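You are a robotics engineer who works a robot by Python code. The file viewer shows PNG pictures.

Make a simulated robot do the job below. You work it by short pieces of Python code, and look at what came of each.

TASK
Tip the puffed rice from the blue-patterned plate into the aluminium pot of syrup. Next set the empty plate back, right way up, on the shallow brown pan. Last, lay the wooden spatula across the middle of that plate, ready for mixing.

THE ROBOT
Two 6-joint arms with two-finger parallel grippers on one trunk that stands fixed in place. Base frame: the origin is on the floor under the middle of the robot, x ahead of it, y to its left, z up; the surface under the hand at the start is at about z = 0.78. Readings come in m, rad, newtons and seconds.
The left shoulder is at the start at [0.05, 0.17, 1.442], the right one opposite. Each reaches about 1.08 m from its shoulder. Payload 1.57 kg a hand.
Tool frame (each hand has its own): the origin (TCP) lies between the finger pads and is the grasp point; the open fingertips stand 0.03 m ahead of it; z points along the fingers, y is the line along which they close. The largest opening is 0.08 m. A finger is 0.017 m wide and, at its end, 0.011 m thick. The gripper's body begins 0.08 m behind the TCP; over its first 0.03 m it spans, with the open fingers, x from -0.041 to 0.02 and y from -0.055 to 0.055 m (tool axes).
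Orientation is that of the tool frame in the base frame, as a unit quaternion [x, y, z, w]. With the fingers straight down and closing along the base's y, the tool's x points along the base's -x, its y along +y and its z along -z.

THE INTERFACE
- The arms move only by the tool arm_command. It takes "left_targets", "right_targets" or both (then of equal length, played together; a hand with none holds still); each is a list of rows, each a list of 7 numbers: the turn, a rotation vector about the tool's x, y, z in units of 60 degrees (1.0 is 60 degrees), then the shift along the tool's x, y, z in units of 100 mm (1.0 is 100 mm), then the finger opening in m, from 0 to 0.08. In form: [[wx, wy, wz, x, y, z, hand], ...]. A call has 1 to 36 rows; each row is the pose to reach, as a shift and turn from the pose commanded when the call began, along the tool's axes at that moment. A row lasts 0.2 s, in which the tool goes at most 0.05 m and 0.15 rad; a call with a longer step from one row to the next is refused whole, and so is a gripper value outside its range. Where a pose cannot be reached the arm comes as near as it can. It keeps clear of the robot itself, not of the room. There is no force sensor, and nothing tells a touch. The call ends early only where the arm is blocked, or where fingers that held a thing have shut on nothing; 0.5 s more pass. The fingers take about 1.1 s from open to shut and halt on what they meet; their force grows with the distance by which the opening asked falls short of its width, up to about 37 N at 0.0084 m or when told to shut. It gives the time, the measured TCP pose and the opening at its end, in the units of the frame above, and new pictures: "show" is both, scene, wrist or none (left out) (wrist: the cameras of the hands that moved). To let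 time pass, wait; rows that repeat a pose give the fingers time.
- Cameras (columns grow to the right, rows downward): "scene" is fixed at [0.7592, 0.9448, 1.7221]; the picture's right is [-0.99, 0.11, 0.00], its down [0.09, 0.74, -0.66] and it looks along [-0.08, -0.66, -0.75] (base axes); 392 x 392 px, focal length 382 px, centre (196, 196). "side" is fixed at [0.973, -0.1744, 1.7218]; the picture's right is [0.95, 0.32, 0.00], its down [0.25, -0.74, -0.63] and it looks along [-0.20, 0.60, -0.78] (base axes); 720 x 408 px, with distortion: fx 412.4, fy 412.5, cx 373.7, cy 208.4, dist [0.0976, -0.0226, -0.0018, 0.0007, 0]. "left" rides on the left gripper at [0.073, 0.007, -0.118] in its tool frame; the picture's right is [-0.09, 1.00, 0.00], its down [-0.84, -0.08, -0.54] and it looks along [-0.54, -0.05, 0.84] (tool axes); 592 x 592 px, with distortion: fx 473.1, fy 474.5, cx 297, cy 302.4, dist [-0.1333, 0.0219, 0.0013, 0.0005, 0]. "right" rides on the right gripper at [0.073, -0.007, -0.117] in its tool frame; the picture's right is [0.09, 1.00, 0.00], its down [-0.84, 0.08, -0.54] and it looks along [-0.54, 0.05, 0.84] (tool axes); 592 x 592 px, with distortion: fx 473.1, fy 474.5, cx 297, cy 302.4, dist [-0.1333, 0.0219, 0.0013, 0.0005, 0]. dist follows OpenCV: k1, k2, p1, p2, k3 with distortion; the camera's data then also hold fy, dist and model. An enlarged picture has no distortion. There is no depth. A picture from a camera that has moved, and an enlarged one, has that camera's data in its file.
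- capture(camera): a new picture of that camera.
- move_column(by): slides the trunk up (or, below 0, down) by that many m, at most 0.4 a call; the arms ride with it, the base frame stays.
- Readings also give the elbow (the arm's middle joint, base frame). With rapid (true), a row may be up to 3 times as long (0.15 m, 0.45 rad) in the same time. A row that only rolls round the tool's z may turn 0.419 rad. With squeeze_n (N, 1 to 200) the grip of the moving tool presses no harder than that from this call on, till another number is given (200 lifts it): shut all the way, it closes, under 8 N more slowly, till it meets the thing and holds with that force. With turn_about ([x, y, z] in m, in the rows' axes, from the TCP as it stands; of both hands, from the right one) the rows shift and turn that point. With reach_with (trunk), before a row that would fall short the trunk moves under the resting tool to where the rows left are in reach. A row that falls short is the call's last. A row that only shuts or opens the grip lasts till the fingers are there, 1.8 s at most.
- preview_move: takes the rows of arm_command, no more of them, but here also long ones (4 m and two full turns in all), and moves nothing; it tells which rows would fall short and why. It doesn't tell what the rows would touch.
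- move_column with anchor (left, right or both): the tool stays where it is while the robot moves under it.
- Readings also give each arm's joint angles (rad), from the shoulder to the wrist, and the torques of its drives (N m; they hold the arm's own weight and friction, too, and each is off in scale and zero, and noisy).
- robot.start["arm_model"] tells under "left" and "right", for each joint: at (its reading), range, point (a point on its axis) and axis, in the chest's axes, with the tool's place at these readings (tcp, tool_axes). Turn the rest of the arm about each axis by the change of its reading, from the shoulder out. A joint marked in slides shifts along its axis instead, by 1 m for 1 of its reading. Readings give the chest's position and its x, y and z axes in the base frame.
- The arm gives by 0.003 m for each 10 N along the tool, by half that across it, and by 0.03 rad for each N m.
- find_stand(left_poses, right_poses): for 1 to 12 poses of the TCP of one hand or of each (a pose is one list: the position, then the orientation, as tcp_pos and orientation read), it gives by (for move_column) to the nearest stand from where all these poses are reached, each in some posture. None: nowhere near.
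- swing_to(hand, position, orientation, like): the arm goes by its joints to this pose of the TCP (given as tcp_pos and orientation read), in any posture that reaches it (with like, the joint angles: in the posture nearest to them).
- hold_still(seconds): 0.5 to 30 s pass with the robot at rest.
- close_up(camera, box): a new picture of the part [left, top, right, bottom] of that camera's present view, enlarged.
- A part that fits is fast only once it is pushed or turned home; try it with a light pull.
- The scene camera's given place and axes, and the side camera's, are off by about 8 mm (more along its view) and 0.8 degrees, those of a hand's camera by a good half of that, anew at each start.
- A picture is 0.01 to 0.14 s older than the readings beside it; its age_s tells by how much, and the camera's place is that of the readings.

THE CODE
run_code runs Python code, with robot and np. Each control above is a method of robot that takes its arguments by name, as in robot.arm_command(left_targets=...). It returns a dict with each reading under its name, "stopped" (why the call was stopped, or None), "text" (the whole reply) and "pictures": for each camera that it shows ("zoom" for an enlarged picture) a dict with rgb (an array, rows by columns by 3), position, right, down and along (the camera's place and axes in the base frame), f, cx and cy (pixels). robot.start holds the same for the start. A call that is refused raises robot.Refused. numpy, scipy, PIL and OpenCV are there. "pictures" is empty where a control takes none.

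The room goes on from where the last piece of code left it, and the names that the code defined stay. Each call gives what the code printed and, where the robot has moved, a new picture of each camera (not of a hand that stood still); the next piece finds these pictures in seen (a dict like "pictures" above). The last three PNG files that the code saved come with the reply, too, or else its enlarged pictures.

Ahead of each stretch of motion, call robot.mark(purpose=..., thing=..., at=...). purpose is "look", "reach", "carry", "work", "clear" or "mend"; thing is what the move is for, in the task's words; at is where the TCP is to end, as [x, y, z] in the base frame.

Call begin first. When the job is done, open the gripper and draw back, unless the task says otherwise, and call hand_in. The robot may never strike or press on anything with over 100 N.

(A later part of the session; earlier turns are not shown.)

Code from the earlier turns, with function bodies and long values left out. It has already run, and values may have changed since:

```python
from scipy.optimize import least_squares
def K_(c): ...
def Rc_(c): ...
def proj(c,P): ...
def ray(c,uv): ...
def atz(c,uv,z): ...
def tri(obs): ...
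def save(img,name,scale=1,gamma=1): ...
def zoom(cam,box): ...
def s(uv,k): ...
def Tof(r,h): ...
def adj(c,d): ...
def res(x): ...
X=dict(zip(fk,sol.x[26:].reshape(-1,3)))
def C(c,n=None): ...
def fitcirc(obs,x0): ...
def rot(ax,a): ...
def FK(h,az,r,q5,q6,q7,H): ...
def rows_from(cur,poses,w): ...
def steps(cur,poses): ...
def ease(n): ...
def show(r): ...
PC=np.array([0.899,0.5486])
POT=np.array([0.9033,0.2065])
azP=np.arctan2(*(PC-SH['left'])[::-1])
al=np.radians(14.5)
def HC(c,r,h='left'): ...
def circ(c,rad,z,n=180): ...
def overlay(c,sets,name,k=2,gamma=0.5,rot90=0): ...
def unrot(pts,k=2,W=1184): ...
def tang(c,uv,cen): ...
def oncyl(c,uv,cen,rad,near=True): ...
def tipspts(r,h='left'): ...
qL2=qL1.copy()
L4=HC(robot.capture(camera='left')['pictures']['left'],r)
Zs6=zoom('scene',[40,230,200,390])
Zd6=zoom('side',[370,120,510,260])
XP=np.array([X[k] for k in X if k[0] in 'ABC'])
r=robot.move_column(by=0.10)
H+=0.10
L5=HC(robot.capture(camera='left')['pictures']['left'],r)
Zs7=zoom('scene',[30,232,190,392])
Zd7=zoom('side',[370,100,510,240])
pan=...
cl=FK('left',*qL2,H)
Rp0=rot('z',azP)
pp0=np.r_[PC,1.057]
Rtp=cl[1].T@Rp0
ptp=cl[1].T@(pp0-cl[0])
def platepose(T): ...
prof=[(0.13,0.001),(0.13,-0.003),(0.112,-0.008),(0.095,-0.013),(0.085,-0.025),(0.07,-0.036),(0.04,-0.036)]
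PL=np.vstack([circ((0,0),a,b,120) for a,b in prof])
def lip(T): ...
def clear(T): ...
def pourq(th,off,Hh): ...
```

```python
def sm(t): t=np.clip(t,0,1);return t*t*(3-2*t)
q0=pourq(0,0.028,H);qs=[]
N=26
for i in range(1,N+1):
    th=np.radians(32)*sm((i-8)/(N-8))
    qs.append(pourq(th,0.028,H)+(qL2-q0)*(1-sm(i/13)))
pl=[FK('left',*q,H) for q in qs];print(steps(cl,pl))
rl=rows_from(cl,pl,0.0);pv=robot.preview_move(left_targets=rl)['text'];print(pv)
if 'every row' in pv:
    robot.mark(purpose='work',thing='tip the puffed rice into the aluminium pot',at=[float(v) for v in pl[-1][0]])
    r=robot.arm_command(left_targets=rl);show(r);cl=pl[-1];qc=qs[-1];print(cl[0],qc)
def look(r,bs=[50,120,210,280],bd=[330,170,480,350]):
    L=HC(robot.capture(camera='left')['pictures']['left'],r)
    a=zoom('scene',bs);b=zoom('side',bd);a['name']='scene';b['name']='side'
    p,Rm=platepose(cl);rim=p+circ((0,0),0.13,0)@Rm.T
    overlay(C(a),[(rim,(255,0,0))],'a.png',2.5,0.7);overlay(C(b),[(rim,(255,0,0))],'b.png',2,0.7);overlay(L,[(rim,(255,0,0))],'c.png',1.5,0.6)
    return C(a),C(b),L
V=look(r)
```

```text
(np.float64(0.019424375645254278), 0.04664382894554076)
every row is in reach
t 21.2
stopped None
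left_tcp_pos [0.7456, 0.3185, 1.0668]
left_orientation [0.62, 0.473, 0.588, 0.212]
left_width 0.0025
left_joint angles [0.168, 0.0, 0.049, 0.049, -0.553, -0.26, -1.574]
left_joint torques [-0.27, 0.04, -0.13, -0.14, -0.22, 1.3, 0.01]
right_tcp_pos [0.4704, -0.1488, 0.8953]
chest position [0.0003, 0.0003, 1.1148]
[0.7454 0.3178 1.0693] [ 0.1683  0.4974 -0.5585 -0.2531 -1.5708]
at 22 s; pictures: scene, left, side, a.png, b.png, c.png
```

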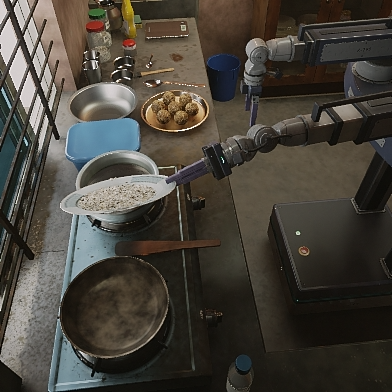

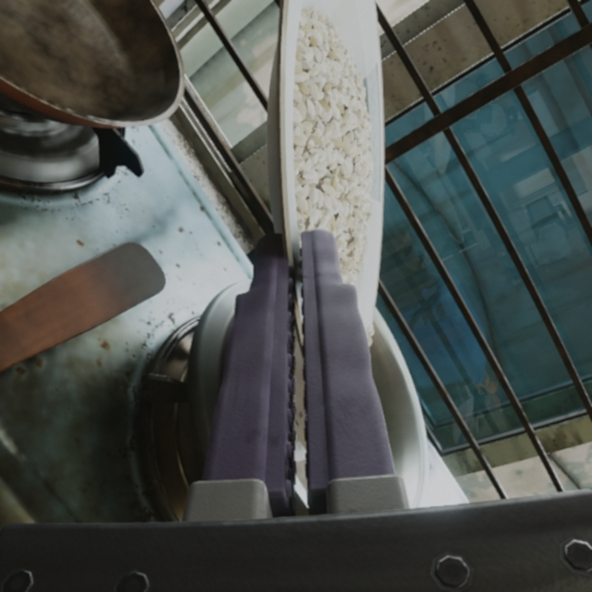

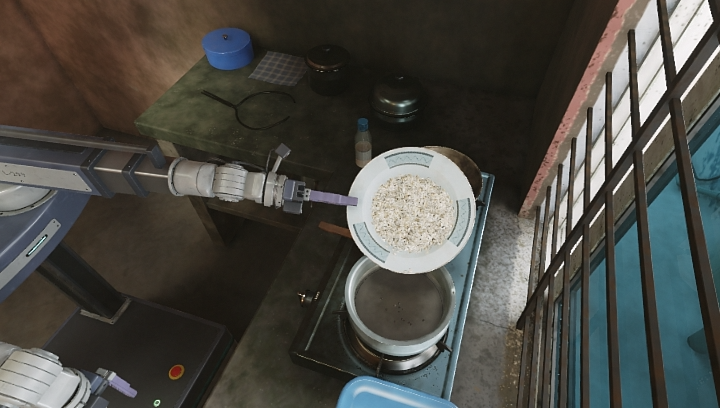

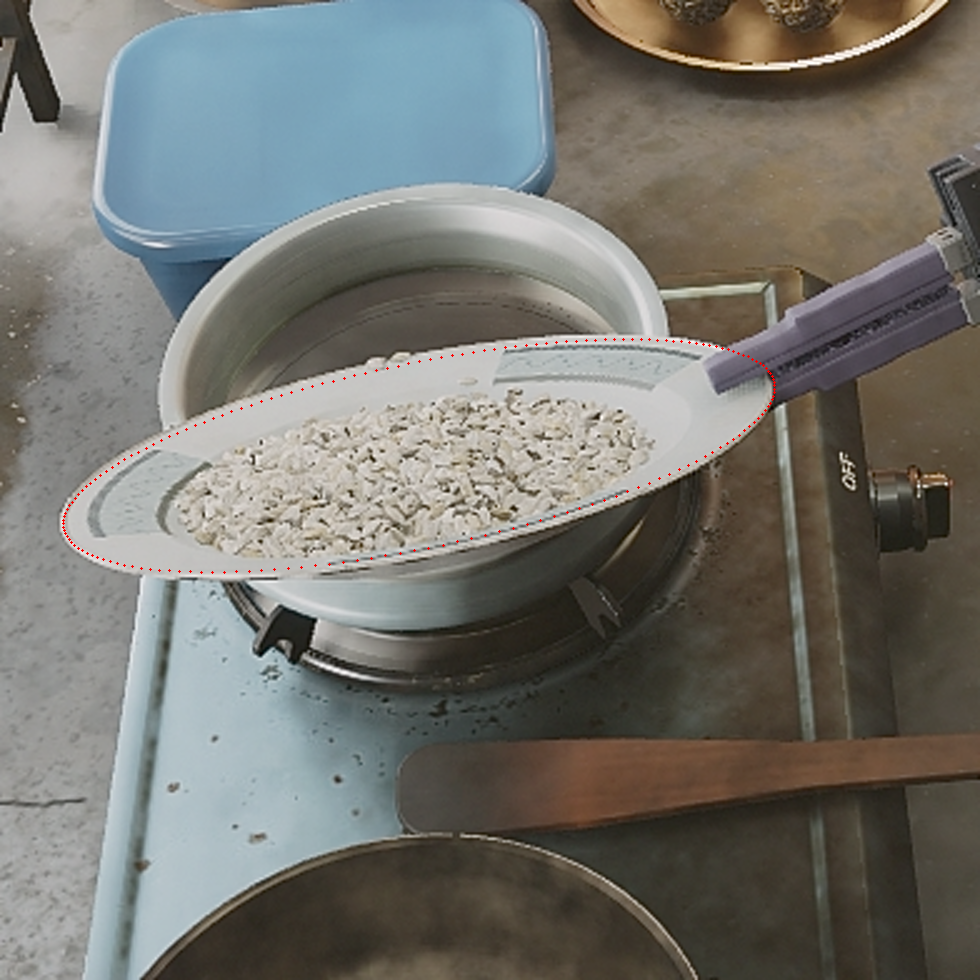

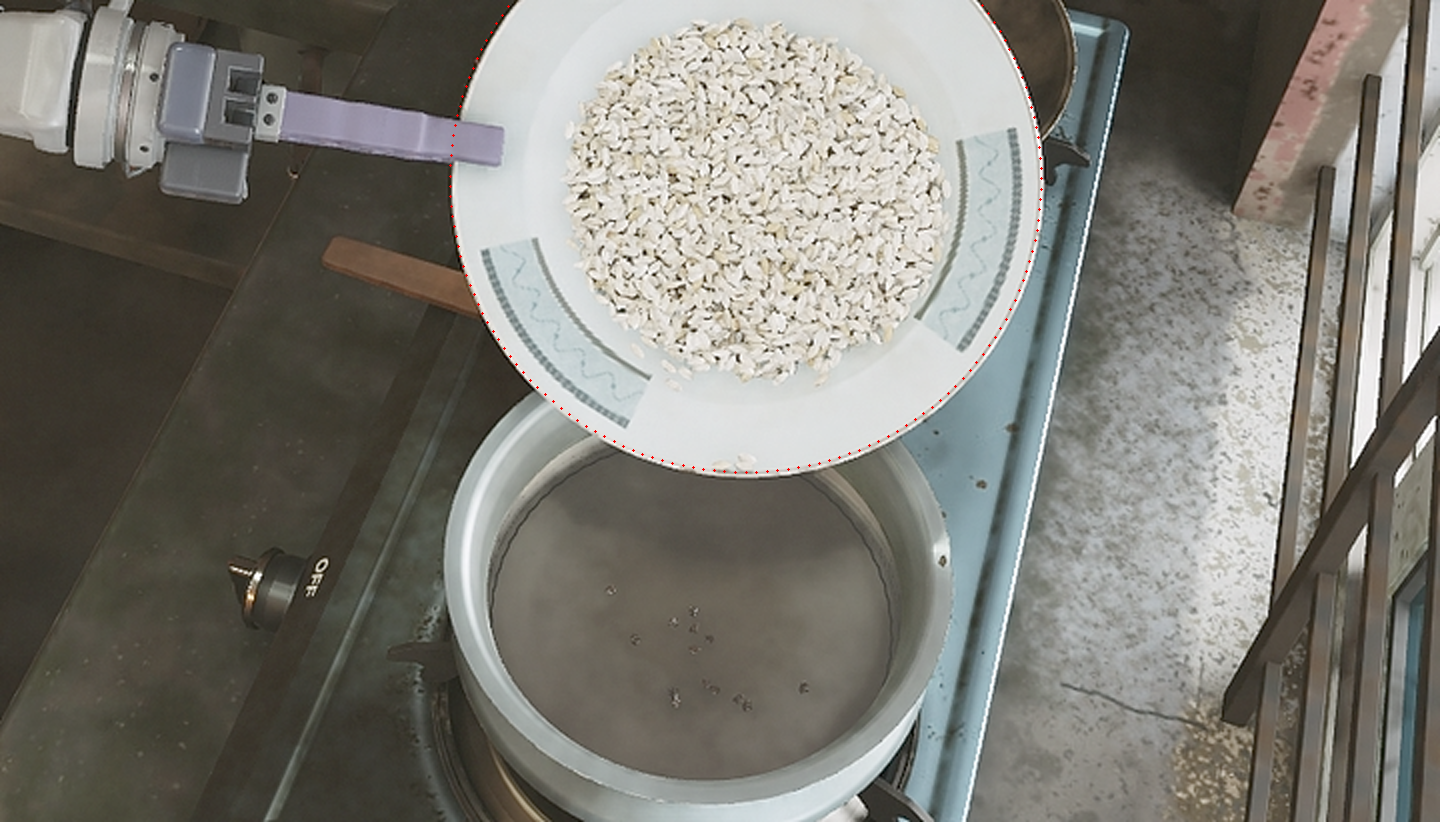

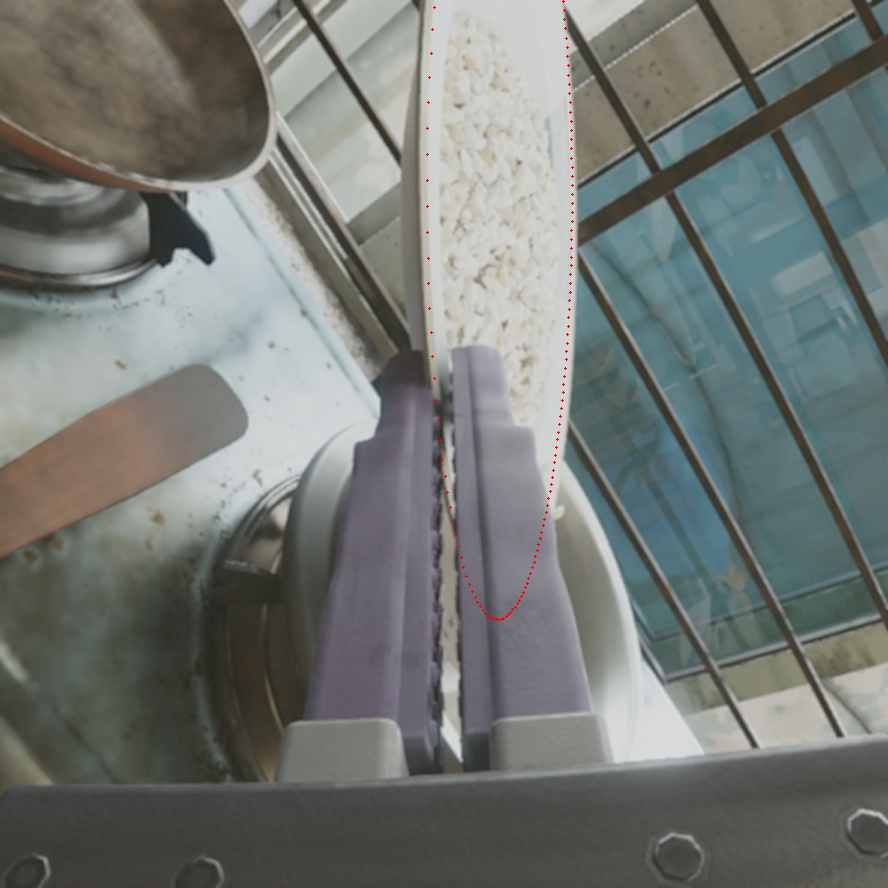

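```python
def trap(n,a=0.2):
    t=(np.arange(n)+0.5)/n;v=np.minimum(1,np.minimum(t,1-t)/a);return np.cumsum(v)/v.sum()
e=trap(24)
qs=[pourq(np.radians(32+20*u),0.028-0.004*u,H) for u in e]
pl=[FK('left',*q,H) for q in qs]
robot.mark(purpose='work',thing='tip the puffed rice into the aluminium pot',at=[float(v) for v in pl[-1][0]])
r=robot.arm_command(left_targets=rows_from(cl,pl,0.0));show(r);cl=pl[-1];qc=qs[-1];print(cl[0],qc)
V=look(r)
```

```text
t 26.8
stopped None
left_tcp_pos [0.7567, 0.2938, 1.0805]
left_orientation [0.675, 0.354, 0.638, 0.111]
left_width 0.0025
left_joint angles [0.112, 0.0, 0.051, 0.051, -0.887, -0.257, -1.583]
left_joint torques [-0.38, 0.04, -0.27, -0.39, -0.32, 1.03, 0.05]
right_tcp_pos [0.4705, -0.1488, 0.8953]
chest position [0.0004, 0.0003, 1.1148]
[0.756  0.2918 1.0821] [ 0.1102  0.5021 -0.9076 -0.2531 -1.5708]
at 27 s; pictures: scene, left, side, a.png, b.png, c.png
```

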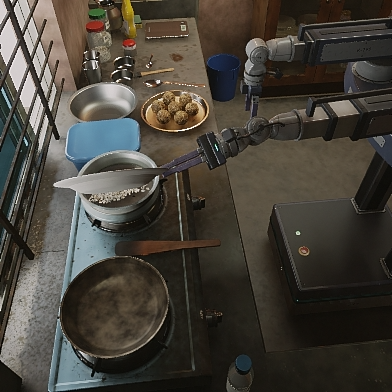

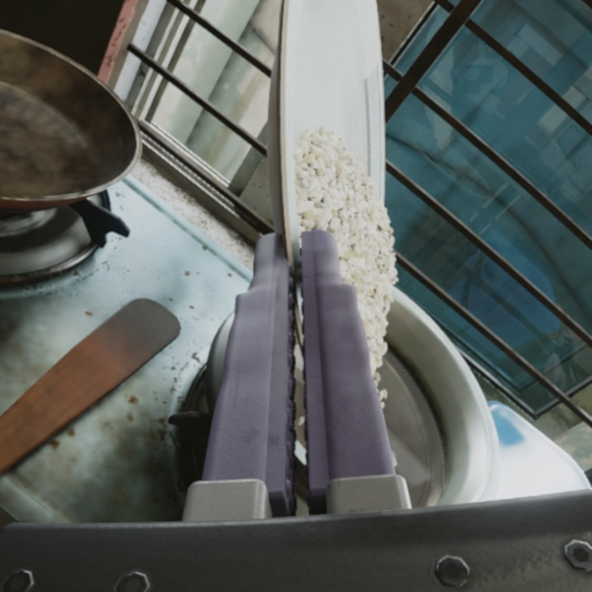

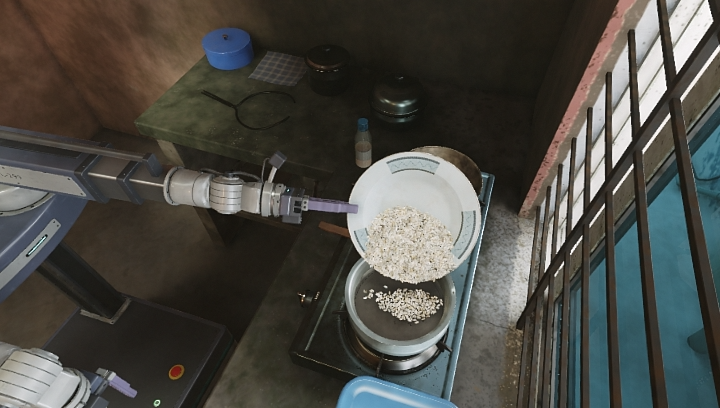

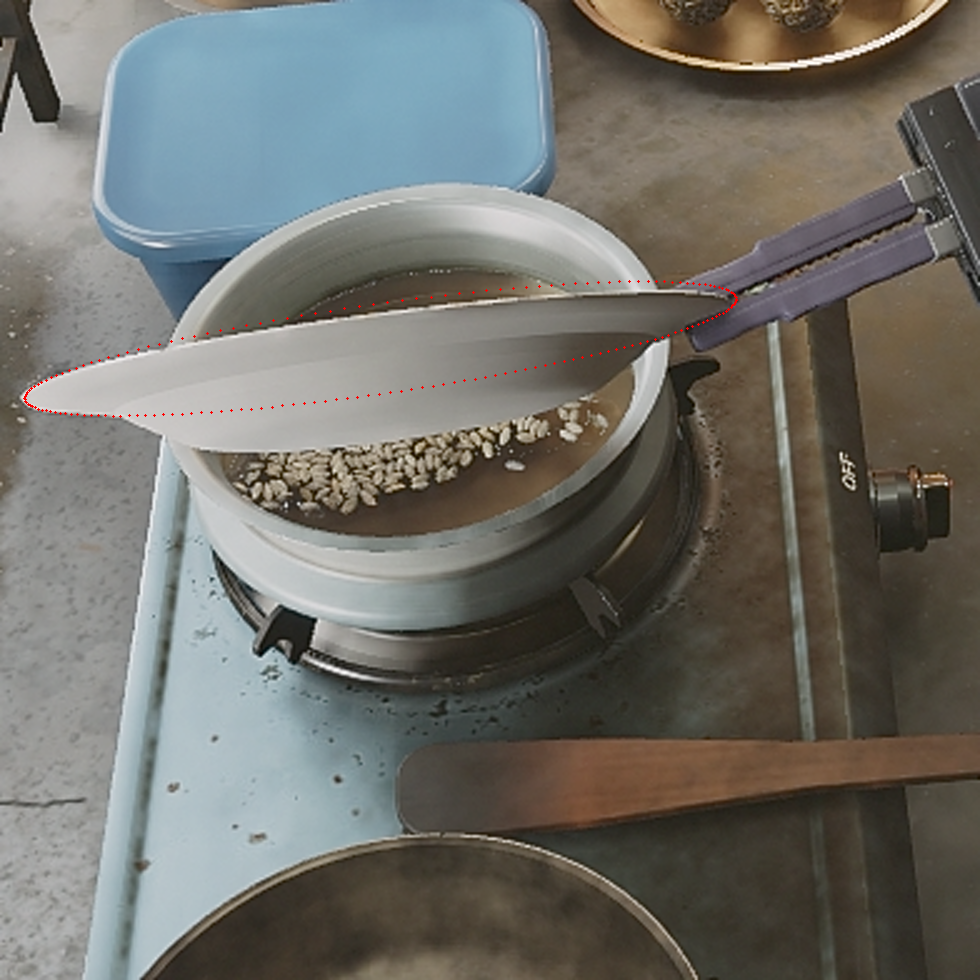

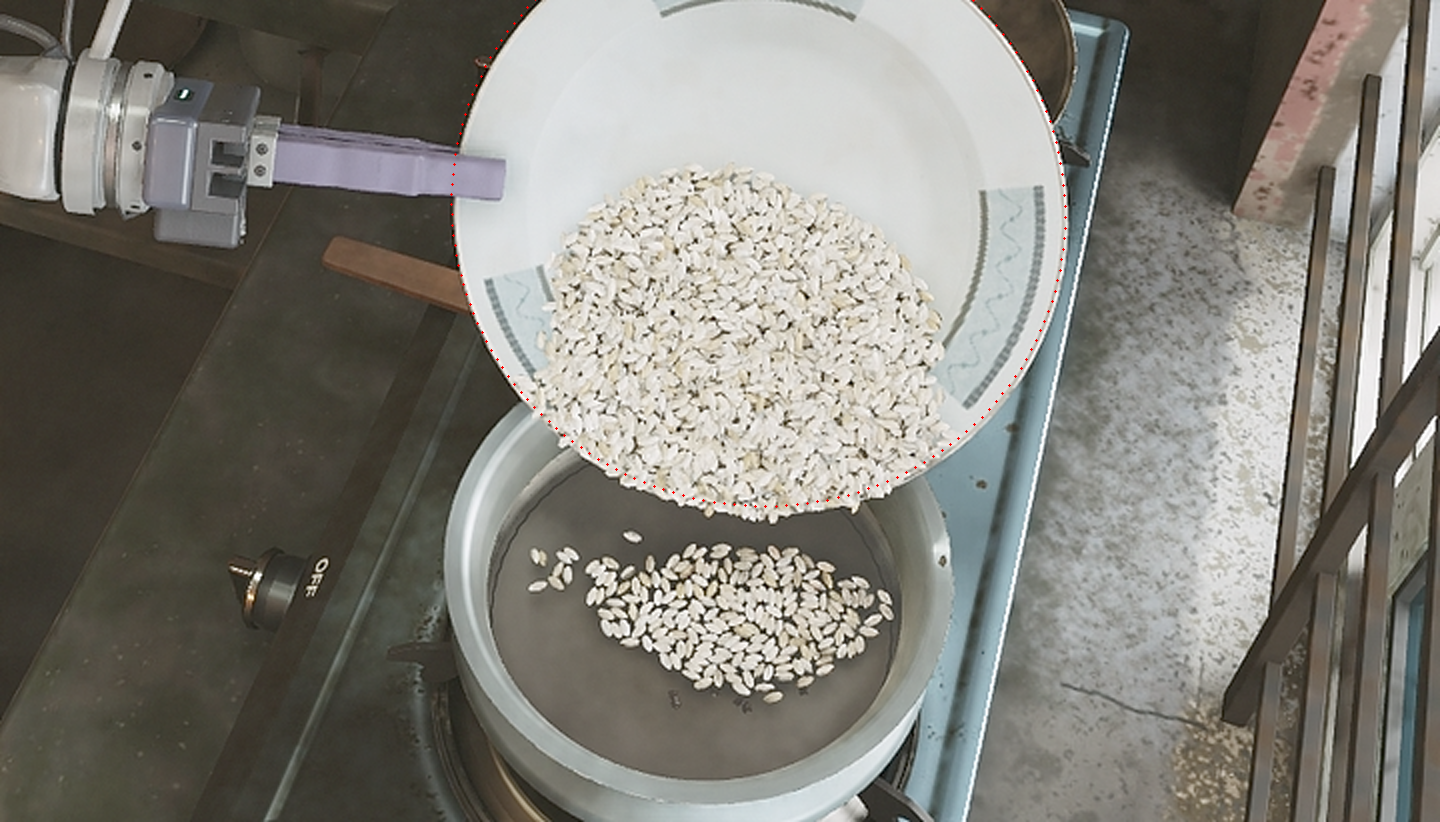

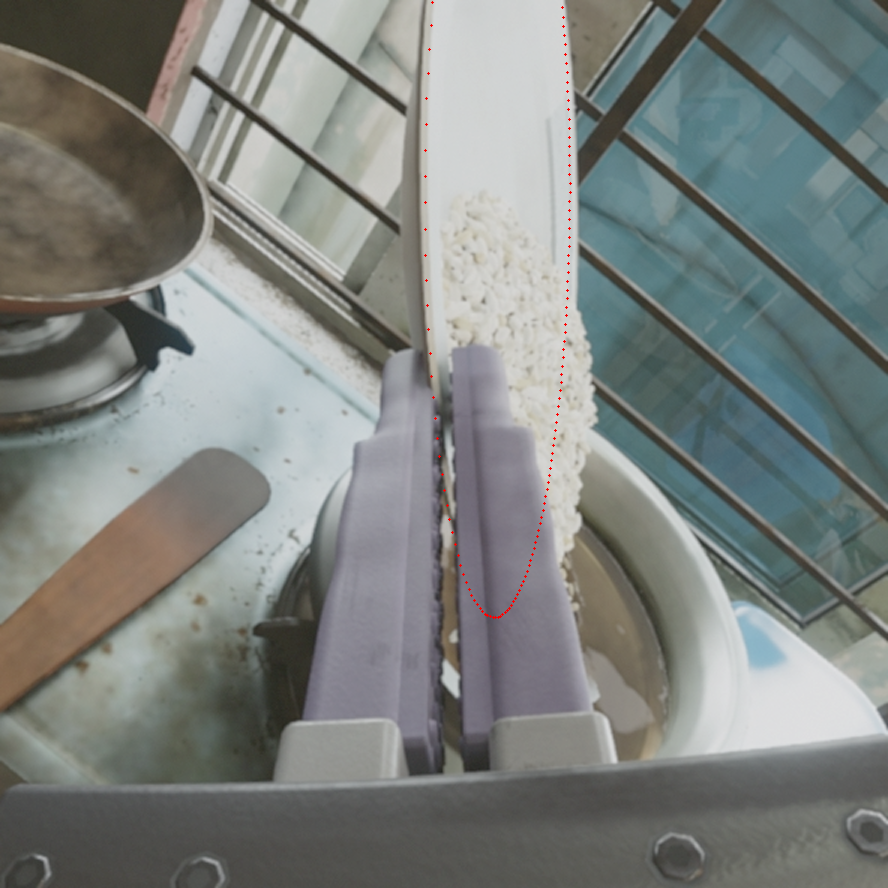

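```python
def onplane(c,uv,p,n):
    v=ray(c,uv);t=((p-c['position'])@n)/(v@n);return c['position']+v*t[:,None]
p,Rm=platepose(cl)
E=onplane(V[1],s([(520,380),(535,405),(950,435),(930,460)],2),p,Rm[:,2]);print(E,E[:,:2]-POT,np.hypot(*(E[:,:2]-POT).T),(E-p)@Rm)
print(atz(V[1],s([(535,570),(890,610),(745,695),(745,548)],2),0.917)[:,:2]-POT)
for t in (52,60,70,80):
    print(t,[round(clear(FK('left',*pourq(np.radians(t),o,H),H)),3) for o in(0.02,0.0,-0.01)])
b=zoom('side',[330,170,480,350]);save(b['rgb'],'a.png',2,0.7)
```

```text
[[0.8093 0.245  1.0087]
 [0.8181 0.2396 1.0006]
 [0.9952 0.2719 1.0168]
 [0.9897 0.2634 1.0067]] [[-0.094   0.0385]
 [-0.0852  0.0331]
 [ 0.0919  0.0654]
 [ 0.0864  0.0569]] [0.1015 0.0914 0.1128 0.1035] [[-0.0892 -0.0901 -0.    ]
 [-0.0811 -0.1004 -0.    ]
 [ 0.0985 -0.0798 -0.    ]
 [ 0.0922 -0.0926 -0.    ]]
[[-0.0744 -0.0031]
 [ 0.0866  0.0291]
 [ 0.0344 -0.0314]
 [ 0.0152  0.0386]]
52 [np.float64(0.023), np.float64(0.026), np.float64(0.027)]
60 [np.float64(0.022), np.float64(0.026), np.float64(0.026)]
70 [np.float64(0.025), np.float64(0.028), np.float64(0.028)]
80 [np.float64(0.03), np.float64(0.033), np.float64(0.033)]
at 27 s; pictures: a.png
```

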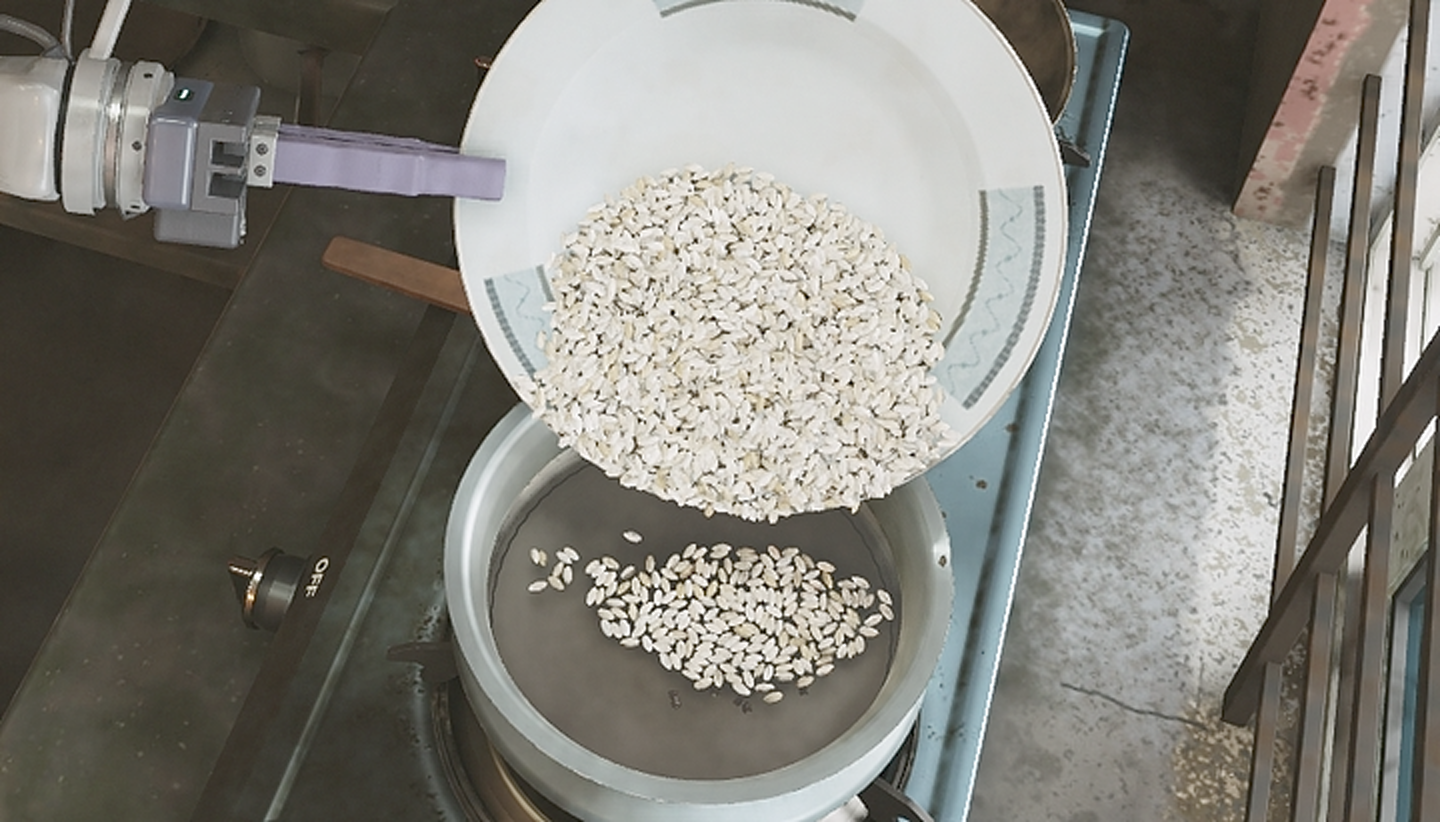

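```python
N=28;qs=[]
tt=np.r_[np.zeros(5),trap(N-5)]
for i in range(1,N+1):
    u=sm(i/8)
    q=pourq(np.radians(52+14*tt[i-1]),0.024-0.036*u+0.006*tt[i-1],H);q[1]-=0.004*u;qs.append(q)
pl=[FK('left',*q,H) for q in qs];print(min(clear(T) for T in pl))
robot.mark(purpose='work',thing='tip the puffed rice into the aluminium pot',at=[float(v) for v in pl[-1][0]])
r=robot.arm_command(left_targets=rows_from(cl,pl,0.0));show(r);cl=pl[-1];qc=qs[-1];print(cl[0],qc)
V=look(r)
```

```text
0.02225606039707288
t 34.1
stopped None
left_tcp_pos [0.7603, 0.246, 1.0919]
left_orientation [0.7, 0.247, 0.668, 0.045]
left_width 0.0025
left_joint angles [0.035, 0.0, 0.049, 0.049, -1.155, -0.257, -1.567]
left_joint torques [-0.34, 0.04, 0.34, 0.29, -0.41, 0.54, 0.05]
right_tcp_pos [0.4705, -0.1489, 0.8953]
chest position [0.0004, 0.0003, 1.1148]
[0.7609 0.2449 1.0936] [ 0.0345  0.5001 -1.1519 -0.2531 -1.5708]
at 35 s; pictures: scene, left, side, a.png, b.png, c.png
```

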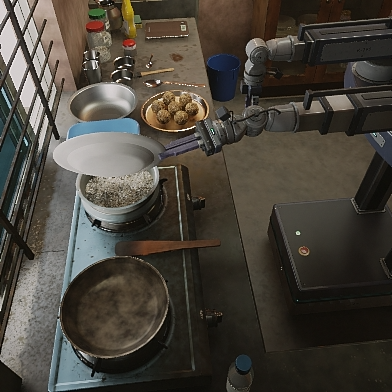

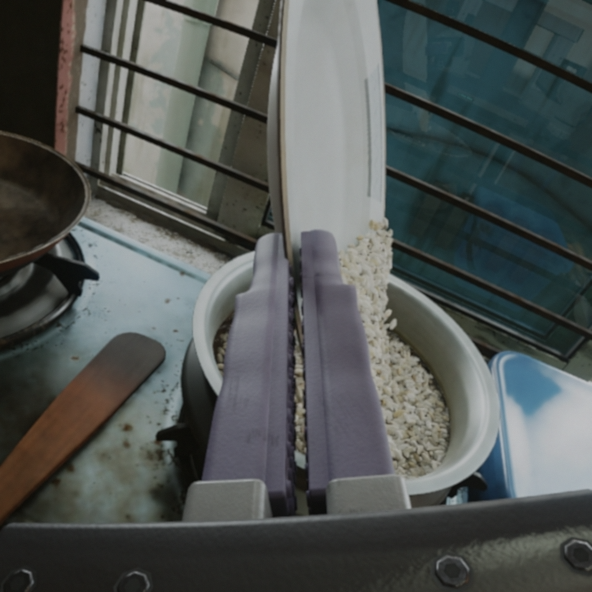

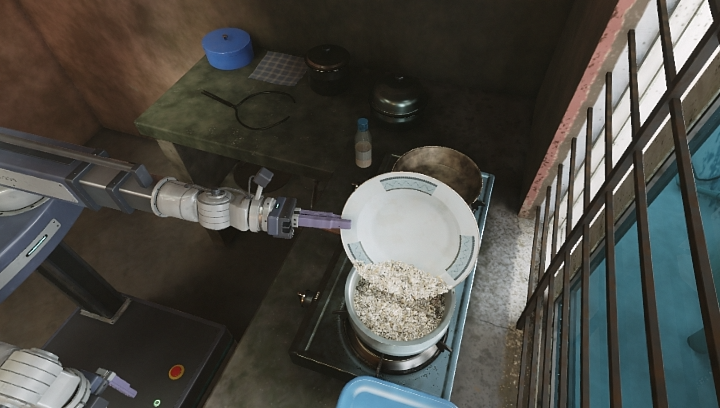

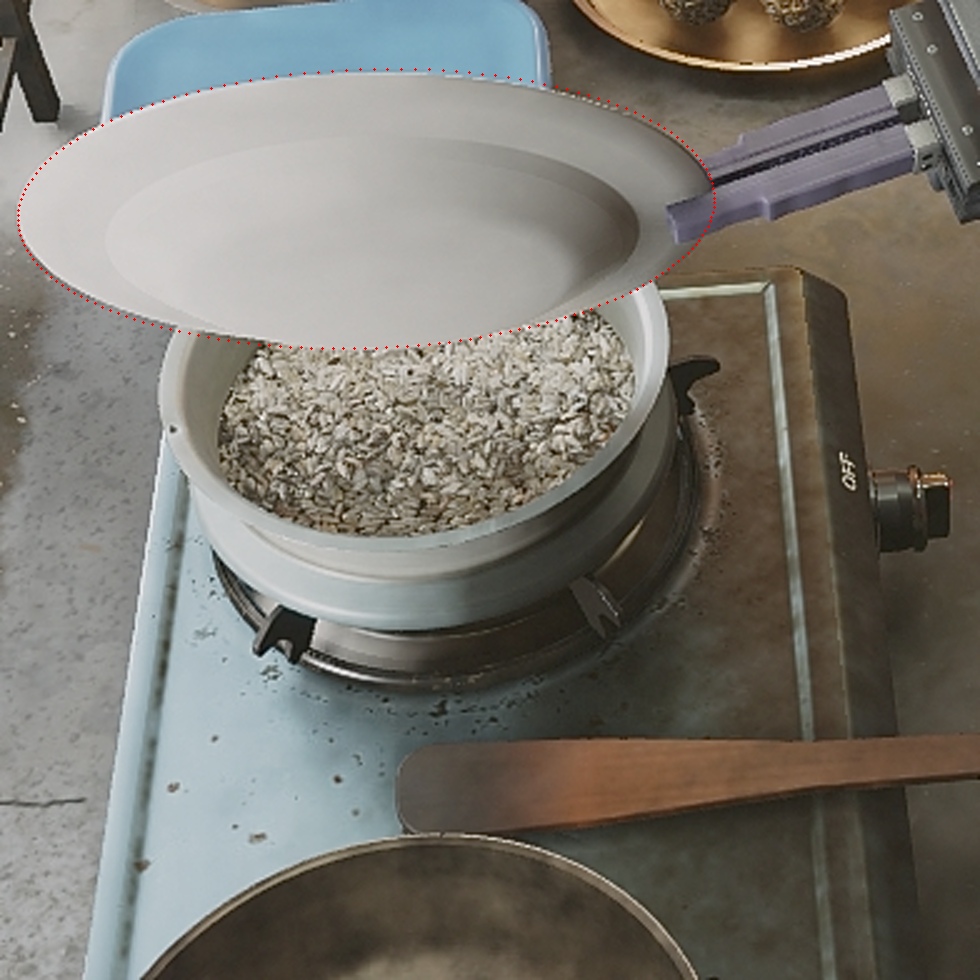

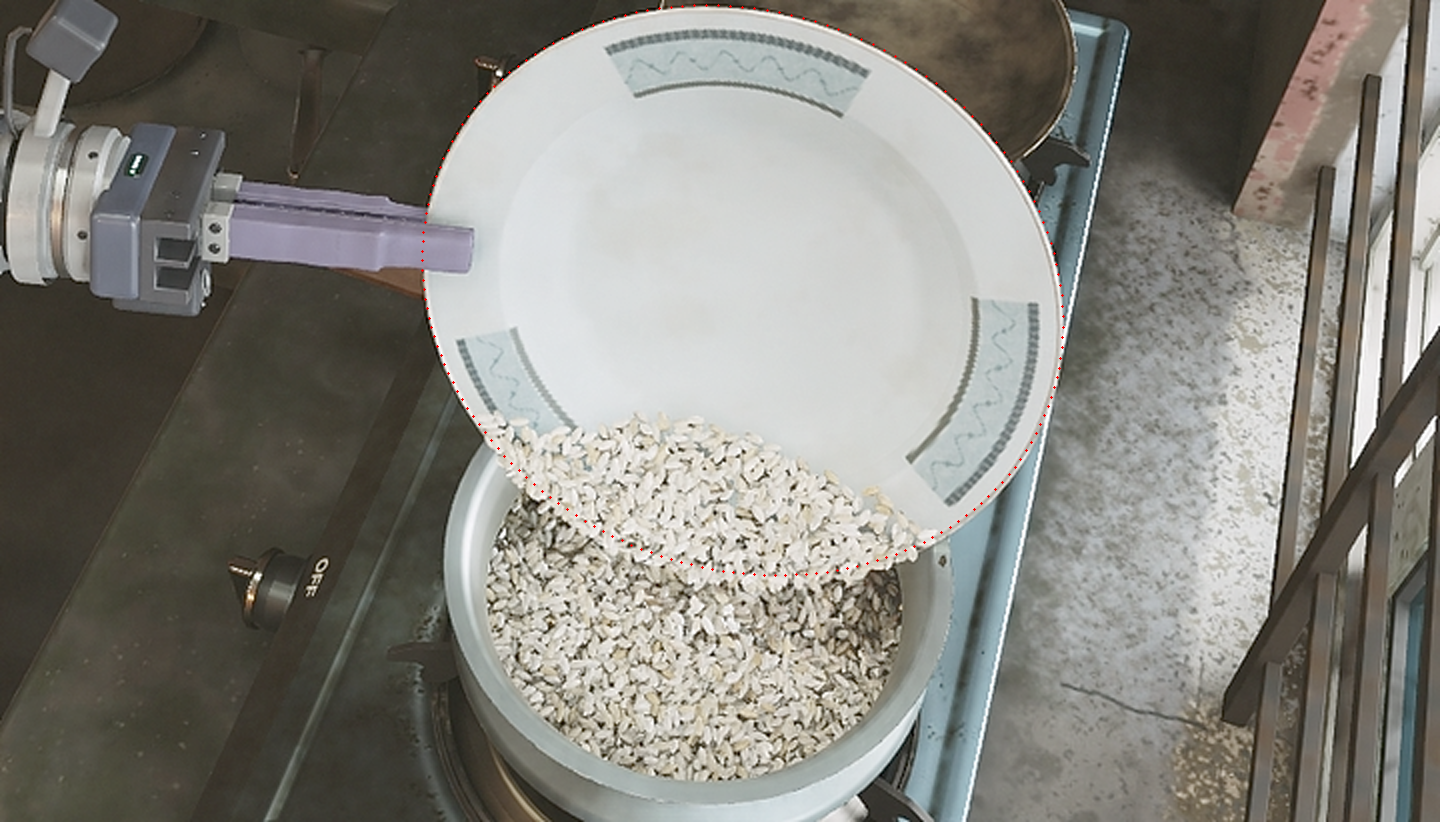

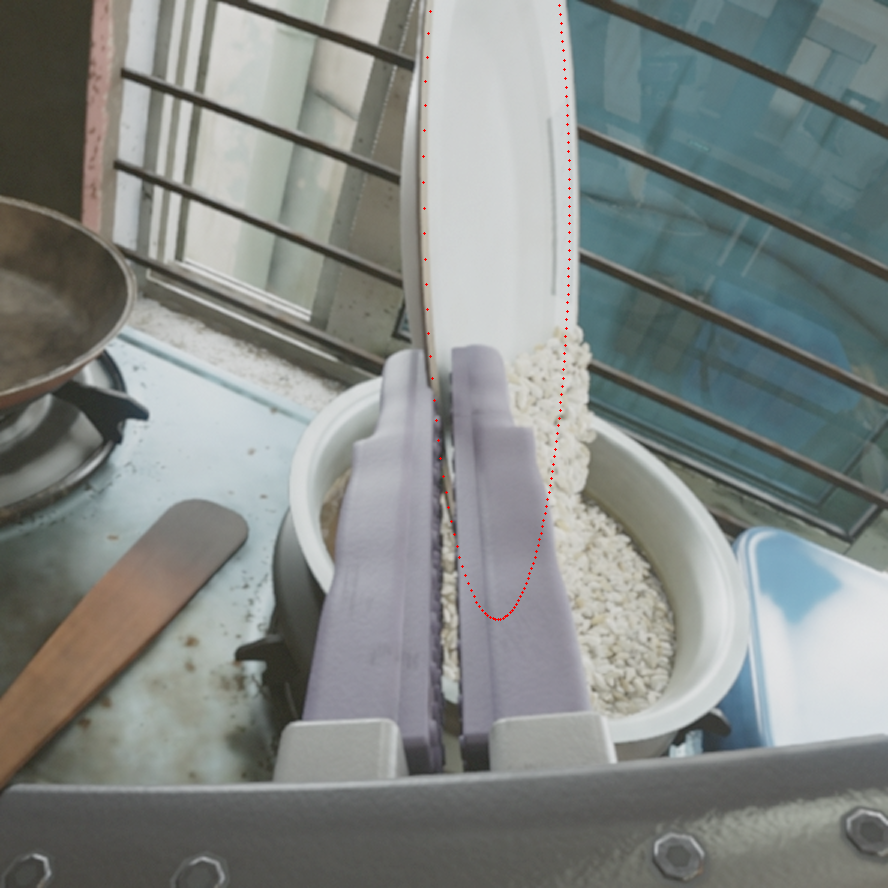

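```python
p,Rm=platepose(cl)
E=onplane(V[1],s([(485,425),(930,540)],2),p,Rm[:,2]);print(E[:,:2]-POT)
dx=float(np.clip(-(E[:,0].mean()-POT[0]),-0.01,0.01));print(dx)
N=22;qs=[];tt=trap(N,0.3)
for i in range(1,N+1):
    q=pourq(np.radians(66+26*tt[i-1]),-0.006+0.010*tt[i-1],H);q[1]+=-0.004+dx*sm(i/5);qs.append(q)
pl=[FK('left',*q,H) for q in qs];print(min(clear(T) for T in pl))
robot.mark(purpose='work',thing='tip the puffed rice into the aluminium pot',at=[float(v) for v in pl[-1][0]])
r=robot.arm_command(left_targets=rows_from(cl,pl,0.0));show(r);cl=pl[-1];qc=qs[-1];print(cl[0],qc)
V=look(r)
```

```text
[[-0.0993  0.0088]
 [ 0.0941  0.0153]]
0.0025864099968659904
0.02504966979891913
t 40.5
stopped None
left_tcp_pos [0.7649, 0.2063, 1.1163]
left_orientation [0.702, 0.067, 0.703, -0.09]
left_width 0.0025
left_joint angles [-0.024, 0.0, 0.051, 0.051, -1.595, -0.248, -1.58]
left_joint torques [0.15, 0.05, 0.15, 0.09, -0.33, -0.06, 0.05]
right_tcp_pos [0.4704, -0.149, 0.8953]
chest position [0.0003, 0.0002, 1.1148]
[0.7648 0.2058 1.1179] [-0.027   0.5006 -1.6057 -0.2531 -1.5708]
at 41 s; pictures: scene, left, side, a.png, b.png, c.png
```

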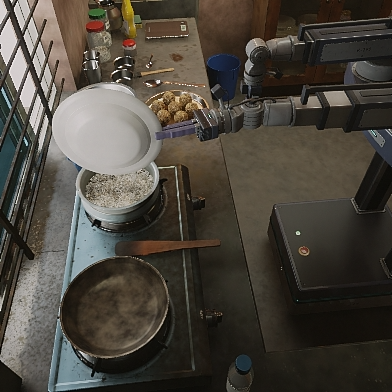

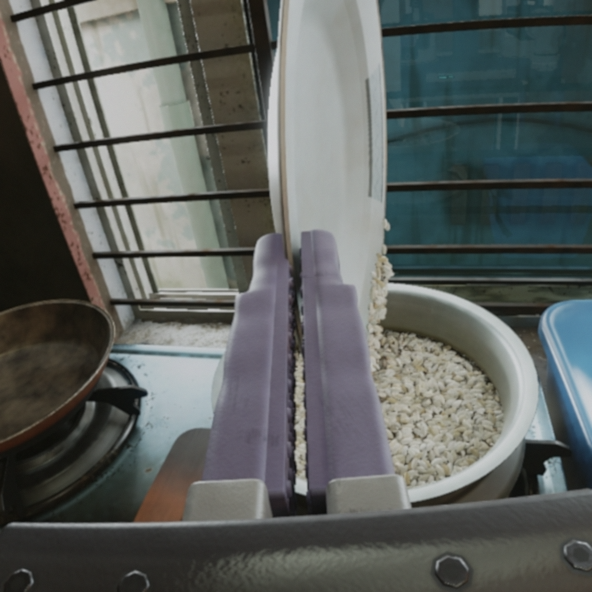

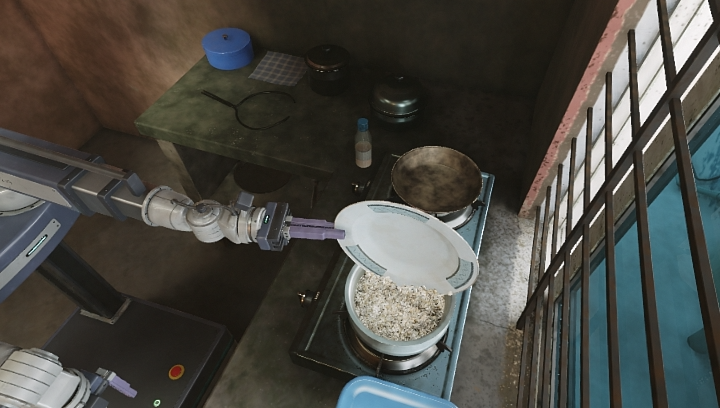

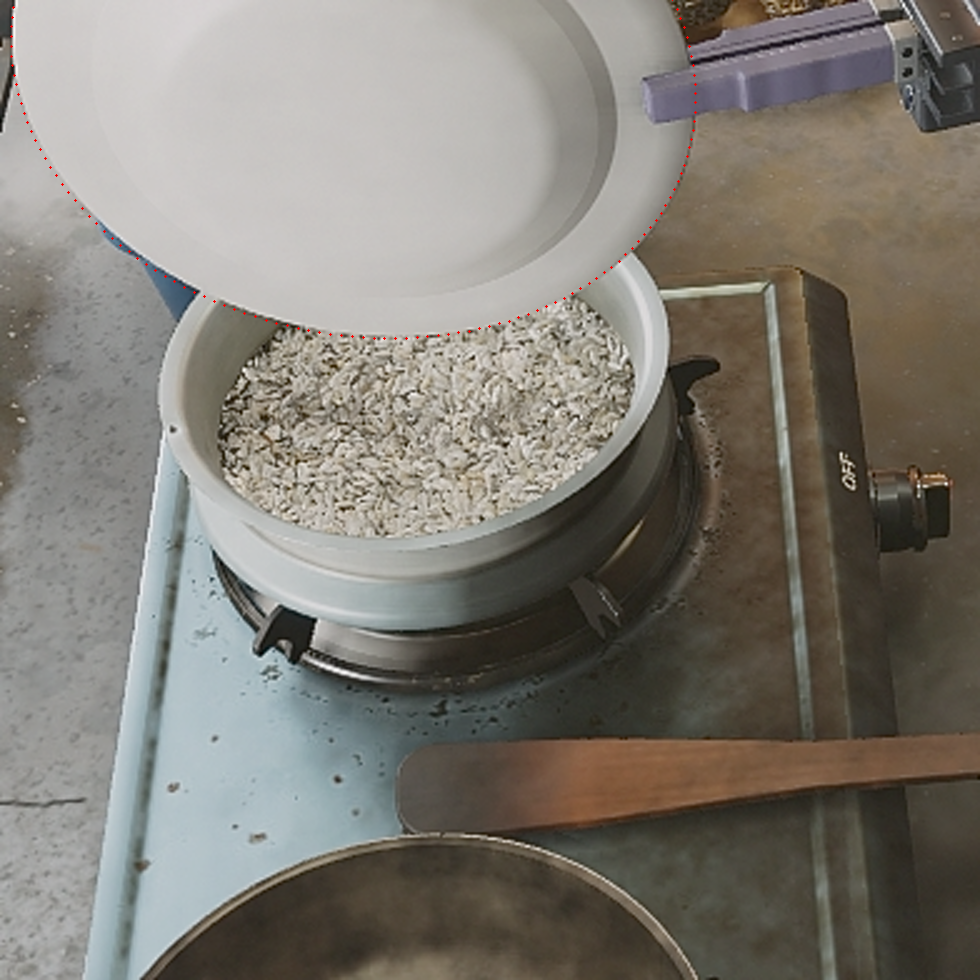

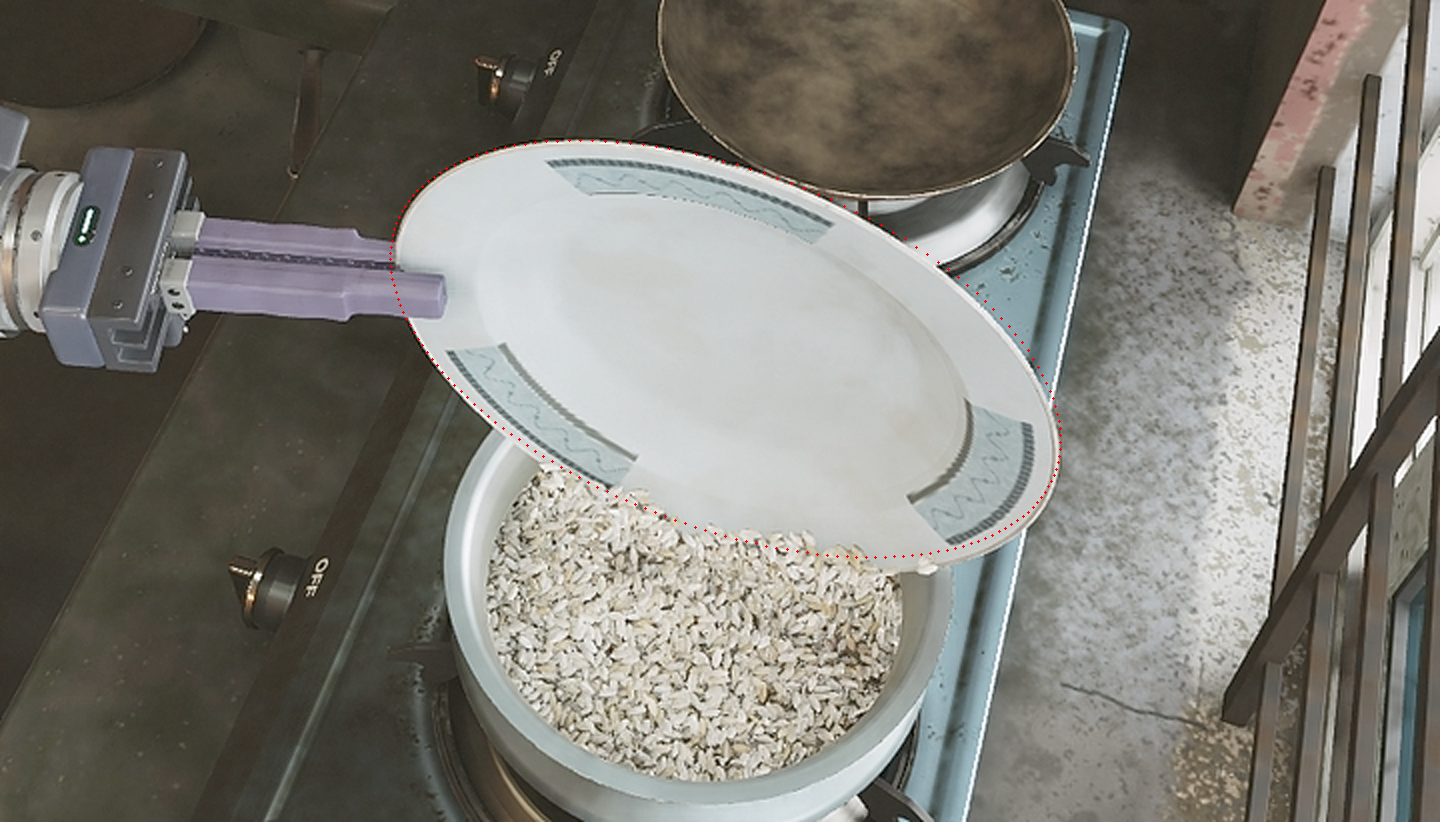

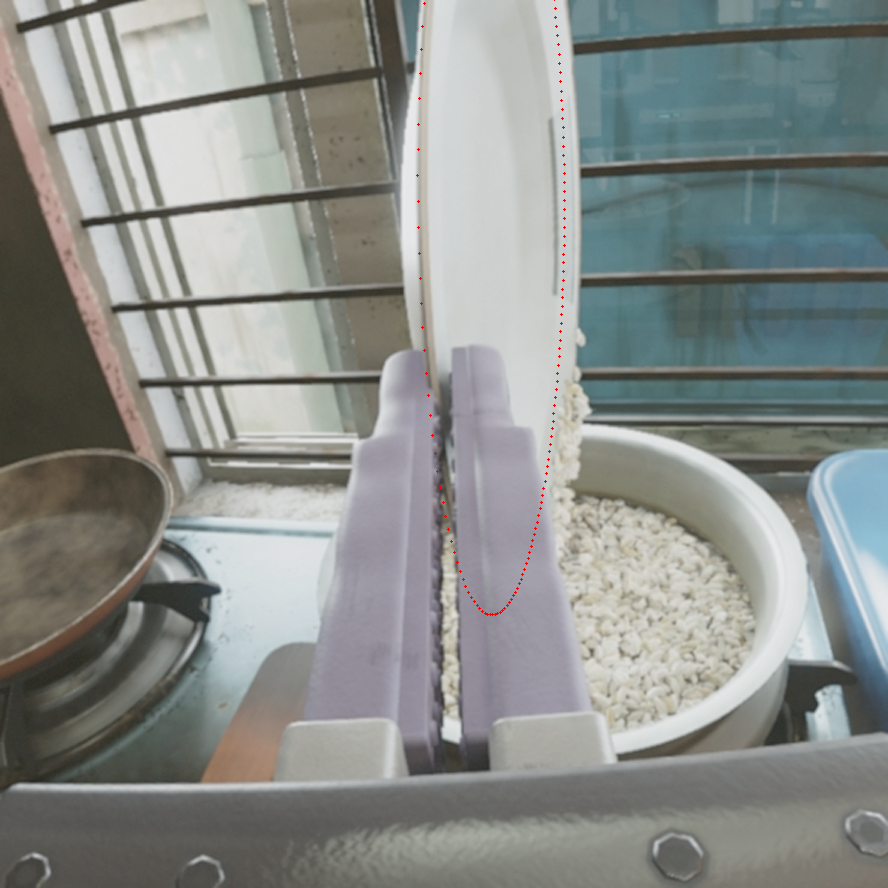

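```python
N=14;qs=[];tt=trap(N,0.3)
for i in range(1,N+1):
    q=pourq(np.radians(92+30*tt[i-1]),0.004,H);q[1]+=-0.004+dx-0.02*sm(i/6);qs.append(q)
pl=[FK('left',*q,H) for q in qs];print(min(clear(T) for T in pl),steps(cl,pl),lip(pl[-1]))
rl=rows_from(cl,pl,0.0);pv=robot.preview_move(left_targets=rl)['text'];print(pv)
if 'every row' in pv:
    robot.mark(purpose='work',thing='tip the puffed rice into the aluminium pot',at=[float(v) for v in pl[-1][0]])
    r=robot.arm_command(left_targets=rl);show(r);cl=pl[-1];qc=qs[-1];print(cl[0],qc)
    V=look(r)
```

```text
0.039521658133338786 (np.float64(0.00743757776154596), 0.05389320246946286) [0.8823 0.2125 1.037 ]
every row is in reach
t 44.1
stopped None
left_tcp_pos [0.7397, 0.1545, 1.1435]
left_orientation [0.644, -0.137, 0.711, -0.247]
left_width 0.0025
left_joint angles [-0.091, 0.0, 0.037, 0.037, -2.131, -0.253, -1.567]
left_joint torques [-0.45, 0.04, 0.1, 0.26, -0.29, -0.89, 0.06]
right_tcp_pos [0.4704, -0.149, 0.8953]
chest position [0.001, -0.0001, 1.1145]
[0.7393 0.1532 1.1452] [-0.0922  0.4749 -2.1293 -0.2531 -1.5708]
at 45 s; pictures: scene, left, side, a.png, b.png, c.png
```

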